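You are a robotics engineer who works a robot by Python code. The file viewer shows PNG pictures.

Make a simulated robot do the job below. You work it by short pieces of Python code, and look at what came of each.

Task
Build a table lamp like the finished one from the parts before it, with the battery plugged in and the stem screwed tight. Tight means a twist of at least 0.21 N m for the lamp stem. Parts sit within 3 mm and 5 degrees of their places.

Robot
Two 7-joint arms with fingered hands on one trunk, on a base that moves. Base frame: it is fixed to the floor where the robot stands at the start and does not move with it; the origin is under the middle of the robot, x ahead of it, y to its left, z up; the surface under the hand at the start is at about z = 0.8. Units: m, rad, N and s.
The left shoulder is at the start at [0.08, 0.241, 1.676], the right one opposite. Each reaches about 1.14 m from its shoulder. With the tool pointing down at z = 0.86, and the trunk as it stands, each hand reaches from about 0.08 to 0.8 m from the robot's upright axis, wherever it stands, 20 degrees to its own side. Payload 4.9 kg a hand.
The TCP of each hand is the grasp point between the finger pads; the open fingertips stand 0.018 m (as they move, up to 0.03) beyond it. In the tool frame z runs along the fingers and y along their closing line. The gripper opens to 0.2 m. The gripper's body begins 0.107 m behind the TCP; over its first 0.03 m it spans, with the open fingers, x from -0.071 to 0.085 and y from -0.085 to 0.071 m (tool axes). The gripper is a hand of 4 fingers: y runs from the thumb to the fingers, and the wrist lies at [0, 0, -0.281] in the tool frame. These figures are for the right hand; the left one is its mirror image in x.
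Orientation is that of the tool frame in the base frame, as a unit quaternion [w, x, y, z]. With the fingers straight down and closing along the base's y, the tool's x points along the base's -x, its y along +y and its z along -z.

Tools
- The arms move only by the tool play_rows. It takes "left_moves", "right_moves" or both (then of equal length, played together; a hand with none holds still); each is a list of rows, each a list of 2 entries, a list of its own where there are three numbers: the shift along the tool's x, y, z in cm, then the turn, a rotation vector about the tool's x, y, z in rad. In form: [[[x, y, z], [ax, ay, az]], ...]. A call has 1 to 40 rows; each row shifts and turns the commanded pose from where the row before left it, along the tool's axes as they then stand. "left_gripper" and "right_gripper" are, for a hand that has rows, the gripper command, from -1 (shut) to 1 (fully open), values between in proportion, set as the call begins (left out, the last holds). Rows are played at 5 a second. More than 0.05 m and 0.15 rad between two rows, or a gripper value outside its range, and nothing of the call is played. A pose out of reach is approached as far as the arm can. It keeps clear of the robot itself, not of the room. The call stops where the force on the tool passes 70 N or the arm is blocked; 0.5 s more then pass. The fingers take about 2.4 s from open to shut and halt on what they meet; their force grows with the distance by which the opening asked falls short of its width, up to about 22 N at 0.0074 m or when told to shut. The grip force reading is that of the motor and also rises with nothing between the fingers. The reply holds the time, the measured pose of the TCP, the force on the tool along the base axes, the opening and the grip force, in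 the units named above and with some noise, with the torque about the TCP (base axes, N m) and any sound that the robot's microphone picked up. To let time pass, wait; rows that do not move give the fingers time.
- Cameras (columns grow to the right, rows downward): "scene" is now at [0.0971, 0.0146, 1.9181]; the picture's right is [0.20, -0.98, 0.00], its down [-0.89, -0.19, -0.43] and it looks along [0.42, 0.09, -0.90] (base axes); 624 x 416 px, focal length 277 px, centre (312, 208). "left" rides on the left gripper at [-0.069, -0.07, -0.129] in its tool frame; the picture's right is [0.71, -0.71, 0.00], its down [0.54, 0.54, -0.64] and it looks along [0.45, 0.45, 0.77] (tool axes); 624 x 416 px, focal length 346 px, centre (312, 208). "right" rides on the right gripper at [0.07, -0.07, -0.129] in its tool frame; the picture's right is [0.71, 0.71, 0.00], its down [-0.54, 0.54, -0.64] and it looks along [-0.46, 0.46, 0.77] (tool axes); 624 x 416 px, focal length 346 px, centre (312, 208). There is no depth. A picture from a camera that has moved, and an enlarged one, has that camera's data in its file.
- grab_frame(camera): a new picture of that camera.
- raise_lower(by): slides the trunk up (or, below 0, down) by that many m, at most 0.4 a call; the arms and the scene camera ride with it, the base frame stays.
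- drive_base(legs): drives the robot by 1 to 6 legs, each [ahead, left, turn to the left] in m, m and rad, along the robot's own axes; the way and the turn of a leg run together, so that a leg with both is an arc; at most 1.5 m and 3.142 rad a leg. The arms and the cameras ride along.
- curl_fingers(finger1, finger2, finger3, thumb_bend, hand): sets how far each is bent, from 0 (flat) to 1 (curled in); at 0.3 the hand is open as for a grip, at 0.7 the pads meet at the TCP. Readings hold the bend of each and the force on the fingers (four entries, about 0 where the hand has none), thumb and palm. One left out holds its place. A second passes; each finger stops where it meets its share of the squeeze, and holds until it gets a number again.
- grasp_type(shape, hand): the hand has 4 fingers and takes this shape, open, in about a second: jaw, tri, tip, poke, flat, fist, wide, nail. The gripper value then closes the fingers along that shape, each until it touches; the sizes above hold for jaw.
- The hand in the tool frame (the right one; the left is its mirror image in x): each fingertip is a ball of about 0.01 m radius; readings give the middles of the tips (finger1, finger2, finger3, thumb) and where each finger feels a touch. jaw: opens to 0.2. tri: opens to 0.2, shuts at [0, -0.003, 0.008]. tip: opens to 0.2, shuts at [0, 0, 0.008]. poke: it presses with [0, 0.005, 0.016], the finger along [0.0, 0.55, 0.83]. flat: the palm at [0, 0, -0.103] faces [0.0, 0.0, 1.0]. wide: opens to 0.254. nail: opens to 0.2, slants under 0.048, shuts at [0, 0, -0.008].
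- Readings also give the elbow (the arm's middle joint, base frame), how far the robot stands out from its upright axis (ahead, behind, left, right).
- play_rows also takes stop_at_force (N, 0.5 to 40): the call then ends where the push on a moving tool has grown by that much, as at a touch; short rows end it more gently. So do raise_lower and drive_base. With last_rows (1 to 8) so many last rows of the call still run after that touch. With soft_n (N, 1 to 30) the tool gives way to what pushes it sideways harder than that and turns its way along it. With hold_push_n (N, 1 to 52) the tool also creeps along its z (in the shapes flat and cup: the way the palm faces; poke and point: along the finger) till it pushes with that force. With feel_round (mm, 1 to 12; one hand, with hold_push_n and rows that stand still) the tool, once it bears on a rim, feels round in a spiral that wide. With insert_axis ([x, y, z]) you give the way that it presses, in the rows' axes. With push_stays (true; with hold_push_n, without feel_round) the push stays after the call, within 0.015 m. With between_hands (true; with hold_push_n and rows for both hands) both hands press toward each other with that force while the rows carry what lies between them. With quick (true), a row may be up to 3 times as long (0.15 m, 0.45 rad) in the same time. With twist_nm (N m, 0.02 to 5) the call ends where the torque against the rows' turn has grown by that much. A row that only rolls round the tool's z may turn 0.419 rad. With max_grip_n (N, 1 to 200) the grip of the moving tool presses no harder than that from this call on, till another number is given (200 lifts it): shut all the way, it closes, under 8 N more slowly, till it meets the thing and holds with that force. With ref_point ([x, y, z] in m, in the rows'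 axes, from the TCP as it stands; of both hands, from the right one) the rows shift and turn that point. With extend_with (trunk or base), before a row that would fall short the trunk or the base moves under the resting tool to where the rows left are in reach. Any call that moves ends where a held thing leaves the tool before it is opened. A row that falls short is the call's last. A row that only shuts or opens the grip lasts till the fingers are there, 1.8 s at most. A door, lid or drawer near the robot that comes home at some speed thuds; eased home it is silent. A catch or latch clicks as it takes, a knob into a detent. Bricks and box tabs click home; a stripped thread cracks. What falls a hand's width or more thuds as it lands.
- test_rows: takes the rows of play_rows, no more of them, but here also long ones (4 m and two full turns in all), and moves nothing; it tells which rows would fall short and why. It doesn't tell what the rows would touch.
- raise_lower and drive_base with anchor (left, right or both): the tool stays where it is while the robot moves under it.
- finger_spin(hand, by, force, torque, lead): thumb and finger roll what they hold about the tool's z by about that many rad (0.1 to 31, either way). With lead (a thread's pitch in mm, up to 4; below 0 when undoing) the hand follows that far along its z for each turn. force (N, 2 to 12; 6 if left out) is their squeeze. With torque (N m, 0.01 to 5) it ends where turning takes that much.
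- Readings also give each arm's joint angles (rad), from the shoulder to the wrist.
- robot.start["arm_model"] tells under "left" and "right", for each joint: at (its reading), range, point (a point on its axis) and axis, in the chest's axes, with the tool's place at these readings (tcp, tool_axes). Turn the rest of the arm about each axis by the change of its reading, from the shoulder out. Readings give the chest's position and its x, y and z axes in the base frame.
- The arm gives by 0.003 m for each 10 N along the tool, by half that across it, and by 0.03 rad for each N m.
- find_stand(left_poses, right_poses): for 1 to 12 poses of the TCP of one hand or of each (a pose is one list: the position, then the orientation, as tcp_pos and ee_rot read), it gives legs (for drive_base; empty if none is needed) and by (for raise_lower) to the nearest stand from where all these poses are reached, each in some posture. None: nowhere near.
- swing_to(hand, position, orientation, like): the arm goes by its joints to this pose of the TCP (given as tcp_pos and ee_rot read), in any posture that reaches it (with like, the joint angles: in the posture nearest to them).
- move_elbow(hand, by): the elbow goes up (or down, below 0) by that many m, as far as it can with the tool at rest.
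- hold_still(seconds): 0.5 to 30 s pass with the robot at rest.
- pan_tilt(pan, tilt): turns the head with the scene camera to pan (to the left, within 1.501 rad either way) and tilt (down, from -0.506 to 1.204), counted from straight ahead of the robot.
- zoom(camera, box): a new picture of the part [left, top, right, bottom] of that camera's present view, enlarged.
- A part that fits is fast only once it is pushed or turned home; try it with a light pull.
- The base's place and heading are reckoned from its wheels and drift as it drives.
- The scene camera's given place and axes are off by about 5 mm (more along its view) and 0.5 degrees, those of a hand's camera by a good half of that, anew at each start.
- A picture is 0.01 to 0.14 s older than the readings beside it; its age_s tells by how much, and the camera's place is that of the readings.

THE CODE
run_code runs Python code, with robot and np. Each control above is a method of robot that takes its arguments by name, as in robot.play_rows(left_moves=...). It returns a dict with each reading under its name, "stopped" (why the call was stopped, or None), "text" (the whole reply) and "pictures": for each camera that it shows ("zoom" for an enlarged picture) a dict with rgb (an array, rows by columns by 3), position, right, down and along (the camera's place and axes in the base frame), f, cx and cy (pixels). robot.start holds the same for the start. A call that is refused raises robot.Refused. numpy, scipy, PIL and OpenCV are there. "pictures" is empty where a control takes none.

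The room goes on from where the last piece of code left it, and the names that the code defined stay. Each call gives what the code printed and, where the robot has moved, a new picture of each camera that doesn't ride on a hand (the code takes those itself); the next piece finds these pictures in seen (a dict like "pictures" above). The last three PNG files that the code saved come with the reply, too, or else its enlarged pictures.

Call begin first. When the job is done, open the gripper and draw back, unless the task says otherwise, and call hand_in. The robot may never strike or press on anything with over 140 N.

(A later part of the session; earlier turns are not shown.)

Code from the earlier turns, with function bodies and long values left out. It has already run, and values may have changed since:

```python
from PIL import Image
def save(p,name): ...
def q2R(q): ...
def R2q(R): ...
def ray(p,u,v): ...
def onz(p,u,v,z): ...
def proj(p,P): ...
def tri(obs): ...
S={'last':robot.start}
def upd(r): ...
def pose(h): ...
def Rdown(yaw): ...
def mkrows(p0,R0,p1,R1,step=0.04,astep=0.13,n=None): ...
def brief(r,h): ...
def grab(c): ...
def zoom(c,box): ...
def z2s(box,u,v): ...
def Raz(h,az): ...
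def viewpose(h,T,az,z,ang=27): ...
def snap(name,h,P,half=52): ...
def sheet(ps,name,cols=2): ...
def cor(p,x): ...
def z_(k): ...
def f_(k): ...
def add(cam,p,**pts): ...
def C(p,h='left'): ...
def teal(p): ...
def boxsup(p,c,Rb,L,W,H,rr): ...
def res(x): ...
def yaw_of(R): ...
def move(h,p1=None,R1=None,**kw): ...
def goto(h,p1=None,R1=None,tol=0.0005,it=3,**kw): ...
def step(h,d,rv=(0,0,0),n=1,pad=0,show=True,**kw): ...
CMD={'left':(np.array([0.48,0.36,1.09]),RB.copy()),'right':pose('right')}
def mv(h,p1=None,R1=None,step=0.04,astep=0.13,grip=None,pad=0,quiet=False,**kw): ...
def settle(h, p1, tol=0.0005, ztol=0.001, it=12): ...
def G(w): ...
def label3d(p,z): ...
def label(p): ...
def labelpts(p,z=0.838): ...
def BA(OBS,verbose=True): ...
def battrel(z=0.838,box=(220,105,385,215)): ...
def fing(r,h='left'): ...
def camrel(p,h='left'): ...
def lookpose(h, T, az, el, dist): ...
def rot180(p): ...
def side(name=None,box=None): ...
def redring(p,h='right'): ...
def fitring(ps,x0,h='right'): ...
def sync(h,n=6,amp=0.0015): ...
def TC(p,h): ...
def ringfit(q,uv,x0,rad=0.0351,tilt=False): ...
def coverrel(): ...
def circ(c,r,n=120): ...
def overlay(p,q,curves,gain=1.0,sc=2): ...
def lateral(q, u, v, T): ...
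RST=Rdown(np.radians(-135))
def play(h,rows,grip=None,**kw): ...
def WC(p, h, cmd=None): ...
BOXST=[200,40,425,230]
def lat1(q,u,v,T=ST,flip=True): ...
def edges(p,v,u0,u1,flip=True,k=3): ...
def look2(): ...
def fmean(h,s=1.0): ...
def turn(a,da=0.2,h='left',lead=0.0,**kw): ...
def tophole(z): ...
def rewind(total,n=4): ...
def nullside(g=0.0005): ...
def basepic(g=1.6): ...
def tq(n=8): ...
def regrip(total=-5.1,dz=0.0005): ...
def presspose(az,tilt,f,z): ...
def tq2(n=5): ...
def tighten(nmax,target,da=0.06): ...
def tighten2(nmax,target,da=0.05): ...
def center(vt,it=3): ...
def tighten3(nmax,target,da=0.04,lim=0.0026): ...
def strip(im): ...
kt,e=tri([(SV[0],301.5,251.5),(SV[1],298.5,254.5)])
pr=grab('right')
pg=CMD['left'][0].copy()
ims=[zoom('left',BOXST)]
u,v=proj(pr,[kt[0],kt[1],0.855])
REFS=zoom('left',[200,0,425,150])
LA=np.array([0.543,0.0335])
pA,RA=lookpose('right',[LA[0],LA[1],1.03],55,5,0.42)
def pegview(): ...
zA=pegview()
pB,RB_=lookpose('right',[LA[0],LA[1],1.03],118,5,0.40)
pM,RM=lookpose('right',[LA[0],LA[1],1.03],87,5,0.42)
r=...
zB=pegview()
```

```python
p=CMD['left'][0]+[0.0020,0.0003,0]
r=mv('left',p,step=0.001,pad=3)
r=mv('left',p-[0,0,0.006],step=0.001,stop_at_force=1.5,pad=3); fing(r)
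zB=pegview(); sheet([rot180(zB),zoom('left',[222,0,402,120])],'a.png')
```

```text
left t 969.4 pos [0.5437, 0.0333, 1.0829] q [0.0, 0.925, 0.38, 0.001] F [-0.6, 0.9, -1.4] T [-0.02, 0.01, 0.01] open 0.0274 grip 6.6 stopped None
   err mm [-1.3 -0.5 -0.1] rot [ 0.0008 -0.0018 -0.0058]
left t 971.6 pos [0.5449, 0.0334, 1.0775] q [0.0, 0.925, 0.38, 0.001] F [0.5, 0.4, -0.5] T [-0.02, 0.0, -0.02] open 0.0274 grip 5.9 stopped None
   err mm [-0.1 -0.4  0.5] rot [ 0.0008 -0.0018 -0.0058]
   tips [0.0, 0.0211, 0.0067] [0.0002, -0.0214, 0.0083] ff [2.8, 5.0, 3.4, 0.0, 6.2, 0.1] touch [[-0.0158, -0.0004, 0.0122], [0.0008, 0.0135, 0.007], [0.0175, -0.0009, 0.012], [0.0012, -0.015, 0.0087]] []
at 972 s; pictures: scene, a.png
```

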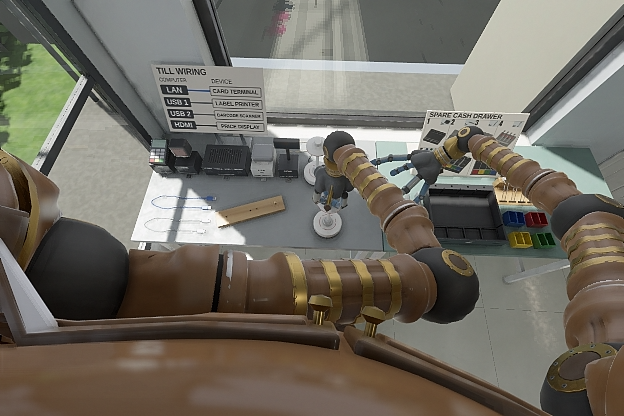

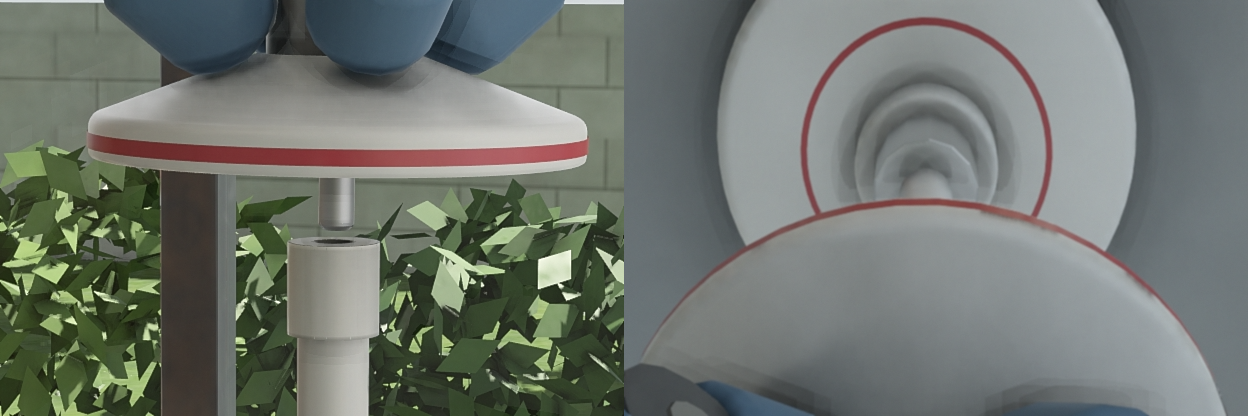

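```python
p=CMD['left'][0]+[-0.0005,-0.0002,0]
r=mv('left',p,pad=2); ims=[rot180(pegview())]
r=mv('left',p-[0,0,0.008],step=0.0005,stop_at_force=3); fing(r); fmean('left')
ims.append(rot180(pegview())); sheet(ims,'a.png')
```

```text
left t 972.3 pos [0.545, 0.0334, 1.0776] q [0.0, 0.925, 0.38, 0.001] F [-0.1, 0.4, -0.8] T [0.0, 0.0, -0.02] open 0.0274 grip 5.8 stopped None
   err mm [ 0.5 -0.2  0.6] rot [ 0.0008 -0.0018 -0.0058]
left t 975.9 pos [0.5446, 0.0324, 1.0703] q [0.0, 0.925, 0.381, 0.002] F [1.0, 1.6, 1.4] T [0.04, -0.03, 0.0] open 0.0277 grip 6.6 stopped None
   err mm [ 0.1 -1.2  1.3] rot [ 0.0015 -0.0037 -0.004 ]
   tips [0.0, 0.0211, 0.0067] [0.0002, -0.0214, 0.0083] ff [2.5, 5.2, 5.0, 0.1, 6.2, 0.1] touch [[-0.0155, -0.0004, 0.0124], [0.0008, 0.0126, 0.0071], [0.018, -0.0004, 0.0132], [0.0009, -0.015, 0.008]] []
   meanF [0.4  0.8  1.87] T [0.03, -0.01, 0.03]
at 977 s; pictures: scene, a.png
```

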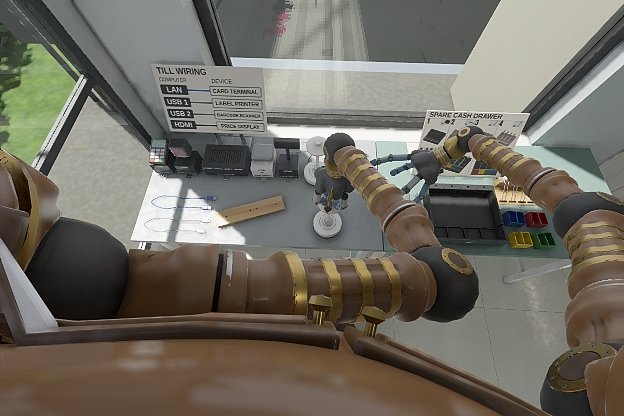

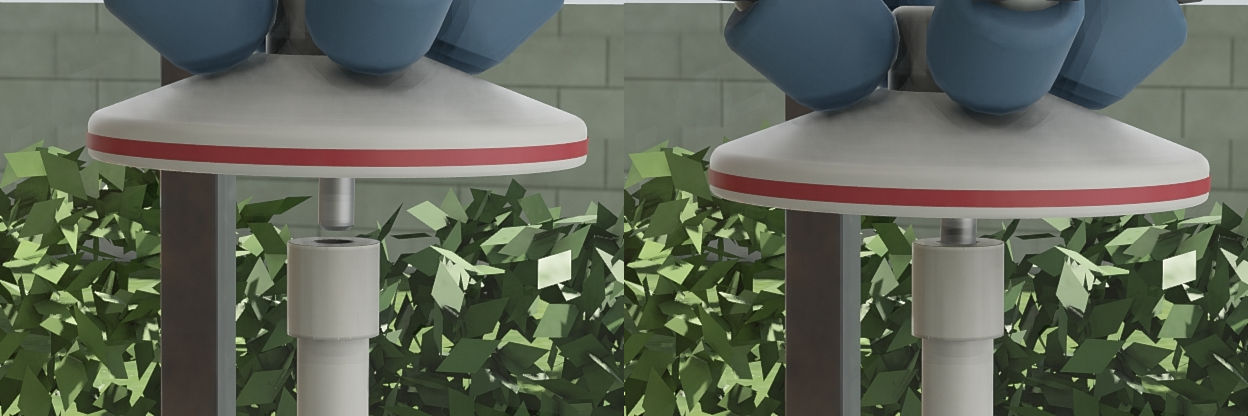

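```python
p=CMD['left'][0]+[0.0001,0.0003,0]
r=mv('left',p-[0,0,0.013],step=0.0005,stop_at_force=10); fing(r); fmean('left')
ims=[rot180(pegview())]; sheet(ims+[rot180(grab('right'))],'a.png')
```

```text
!! ['heard: snap']
left t 983.0 pos [0.5444, 0.0328, 1.061] q [-0.001, 0.925, 0.381, 0.001] F [0.6, 0.9, -0.8] T [0.01, 0.0, -0.02] open 0.028 grip 5.5 stopped stopped in row 27 (left hand): the force on the tool changed by as much as was asked; the commanded pose now lies on the row's line, as far along as the tool got
   err mm [-0.2 -1.1  5. ] rot [ 0.0026 -0.0011 -0.004 ]
   tips [0.0, 0.0211, 0.0067] [0.0002, -0.0214, 0.0083] ff [1.6, 5.2, 3.8, 0.1, 6.8, 0.1] touch [[-0.0126, 0.0004, 0.0071], [0.0013, 0.0131, 0.0063], [0.0184, -0.0009, 0.0113], [0.0011, -0.0145, 0.0081]] ['heard: snap']
   meanF [ 0.    1.19 -0.35] T [0.05, -0.03, 0.02]
at 984 s; pictures: scene, a.png
```

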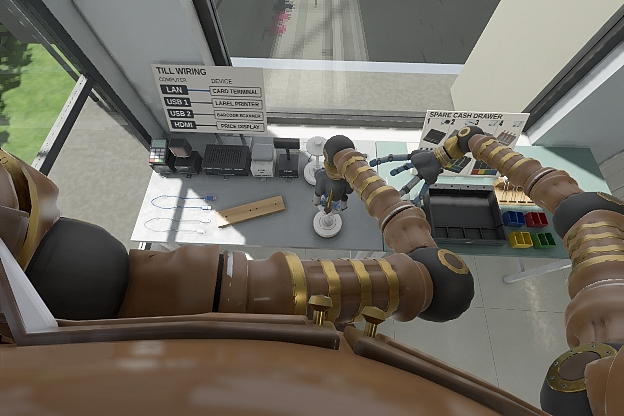

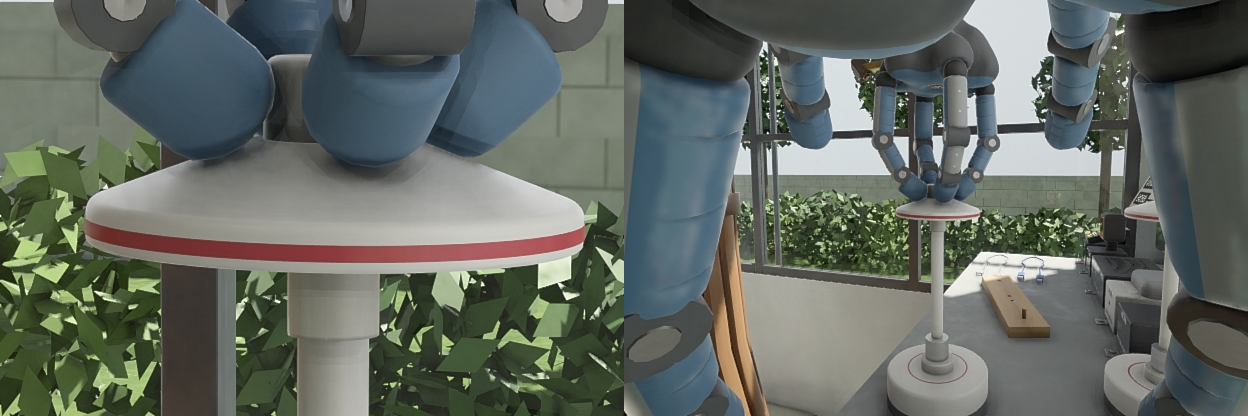

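```python
r=mv('left',grip=G(0.06),pad=4); fing(r)
r=mv('left',CMD['left'][0]+[0,0,0.06],step=0.01)
r=mv('left',[0.50,0.16,1.15],step=0.03,grip=1)
r=mv('left',[0.47,0.36,1.13],step=0.03); print(r['left_joint angles'],r['left_elbow'])
r=mv('right',pM,RM,step=0.02,astep=0.08)
pC,RC_=lookpose('right',[LA[0]+0.04,LA[1]+0.02,0.94],72,2,0.50); print(pC)
r=mv('right',pC,RC_,step=0.02,astep=0.08,pad=2,stop_at_force=5)
pf=grab('right')
def zat(P,half):
    u,v=proj(pf,P); return zoom('right',[u-half,v-half*2/3,u+half,v+half*2/3])
zf=zat([LA[0]+0.07,LA[1]+0.03,0.935],170)
z1=zat([LA[0],LA[1],1.03],54); z2=zat([0.7905,0.1332,1.03],42); z3=zat([LA[0],LA[1],0.84],54); z4=zat([0.7905,0.1332,0.84],42)
Image.fromarray(rot180(zf)).save('a.png'); sheet([rot180(z) for z in(z1,z2,z3,z4)],'b.png')
```

```text
left t 986.1 pos [0.5442, 0.0331, 1.0607] q [0.0, 0.925, 0.38, 0.001] F [0.5, 0.4, -0.4] T [0.03, 0.0, 0.01] open 0.061 grip 0.1 stopped None
   err mm [-0.4 -0.7 -0.3] rot [ 0.0008 -0.0018 -0.0058]
   tips [0.0002, 0.0395, 0.0076] [-0.0004, -0.0402, 0.008] ff [0.0, 0.0, 0.0, 0.0, 0.0, 0.0] touch None []
left t 987.9 pos [0.5438, 0.0337, 1.1214] q [0.0, 0.925, 0.38, 0.001] F [-0.2, -0.7, 0.0] T [-0.01, -0.01, 0.02] open 0.061 grip 0.0 stopped None
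   err mm [-0.8 -0.1  0.4] rot [ 0.0008 -0.0018 -0.0058]
left t 989.4 pos [0.5005, 0.1609, 1.1483] q [0.001, 0.925, 0.38, 0.001] F [-0.5, 0.5, 0.6] T [-0.02, -0.03, 0.02] open 0.1814 grip 0.1 stopped None
   err mm [ 0.5  0.9 -1.7] rot [-0.0011 -0.0026 -0.0058]
left t 991.5 pos [0.4717, 0.3589, 1.1281] q [0.0, 0.925, 0.38, 0.001] F [-0.4, 0.0, -0.4] T [-0.01, 0.0, -0.01] open 0.2 grip 0.0 stopped None
   err mm [ 1.7 -1.1 -1.9] rot [ 0.0008 -0.0018 -0.0058]
[-0.92, 1.021, 1.97, 2.14, -0.895, -1.574, -2.126] [0.3356, -0.0321, 1.4352]
right t 993.4 pos [0.53, -0.2227, 1.0465] q [0.159, -0.329, 0.863, 0.349] F [0.5, -0.6, -0.1] T [0.0, 0.02, -0.01] open 0.1998 grip 0.0 stopped None
   err mm [0.5 0.8 1.3] rot [ 0.0015 -0.0046 -0.0065]
[ 0.4786 -0.2678  0.9444]
right t 998.8 pos [0.4801, -0.2668, 0.9462] q [0.215, -0.214, 0.887, 0.347] F [-0.2, -0.8, 0.9] T [-0.01, -0.01, 0.04] open 0.1998 grip 0.0 stopped None
   err mm [1.5 1.  1.8] rot [ 0.002  -0.0054  0.0002]
at 999 s; pictures: scene, a.png, b.png
```

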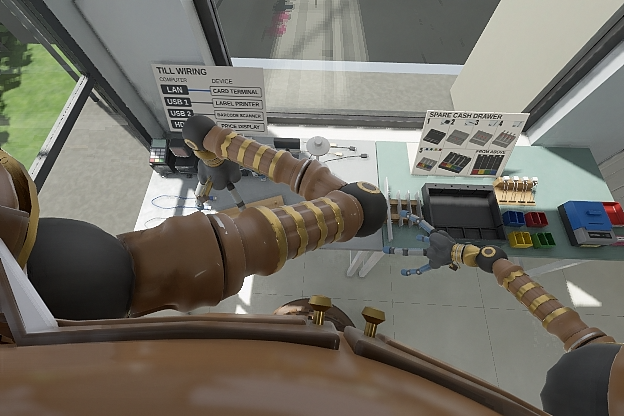

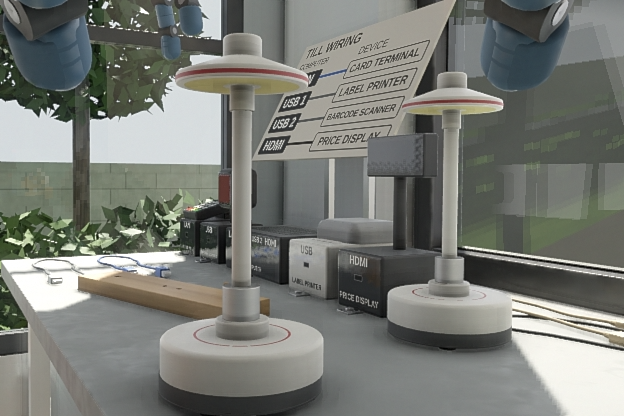

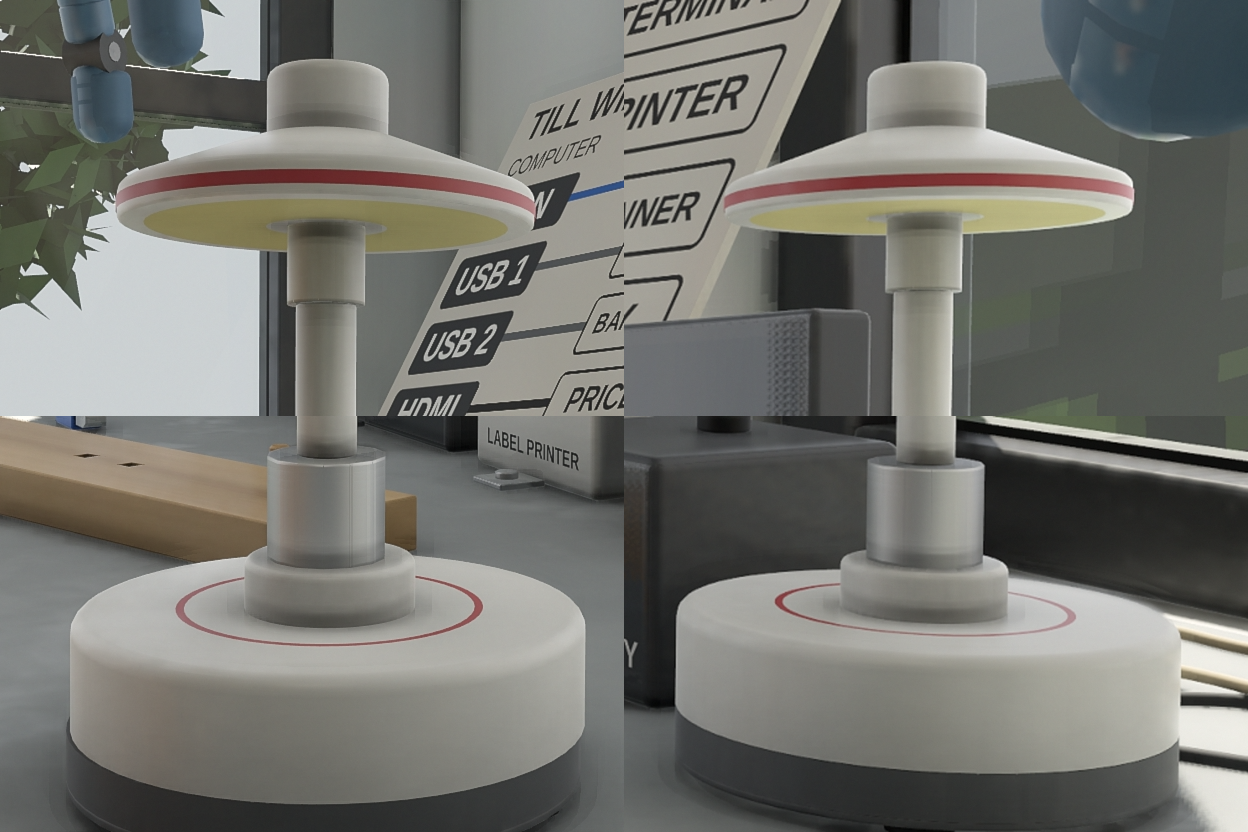

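```python
r=mv('right',[0.45,-0.33,1.06],RC_,step=0.03)
r=mv('left',[0.45,0.46,1.09],step=0.03)
r=upd(robot.move_elbow(hand='left',by=-0.3)); brief(r,'left'); print(r['left_elbow'])
save(zoom('scene',[130,110,460,260]),'z.png'); save(zoom('scene',[370,100,624,260]),'z2.png')
```

```text
right t 1000.4 pos [0.4494, -0.3288, 1.0637] q [0.215, -0.213, 0.888, 0.346] F [0.5, -0.5, -0.2] T [-0.01, 0.0, 0.02] open 0.1998 grip 0.0 stopped None
   err mm [-0.6  1.2  3.7] rot [-0.     -0.0047 -0.0024]
left t 1001.8 pos [0.4488, 0.4596, 1.0886] q [0.001, 0.925, 0.38, 0.0] F [0.6, -0.3, -0.2] T [-0.01, -0.04, 0.01] open 0.2 grip 0.1 stopped None
   err mm [-1.2 -0.4 -1.4] rot [-0.0018 -0.0008 -0.0058]
left t 1004.7 pos [0.45, 0.4592, 1.0895] q [-0.001, 0.925, 0.38, 0.001] F [-0.5, 0.8, -0.4] T [0.01, 0.01, 0.01] open 0.2 grip 0.0 stopped None
[0.1337, 0.2254, 1.2362]
at 1005 s; pictures: scene, z.png, z2.png
```

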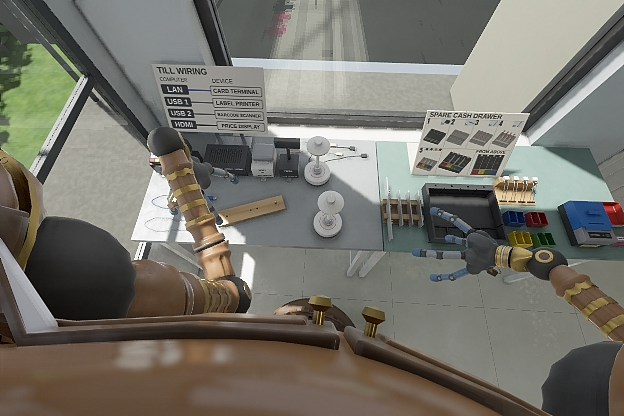

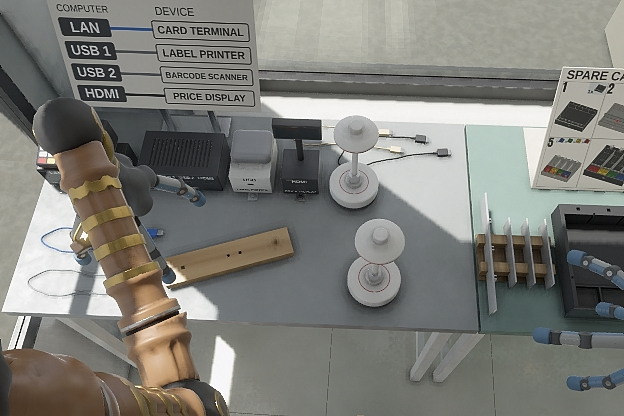

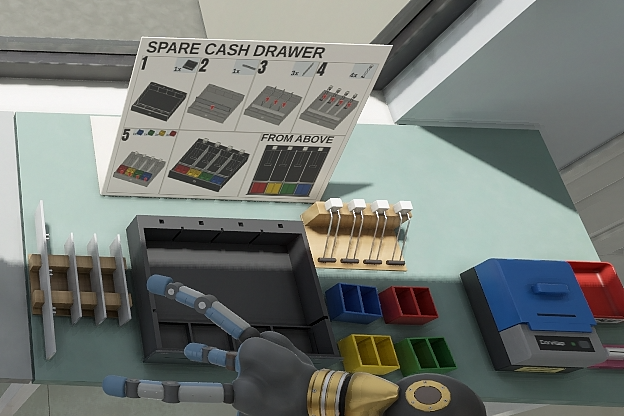

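Request:
hand_in()

```text
Handed in.
```

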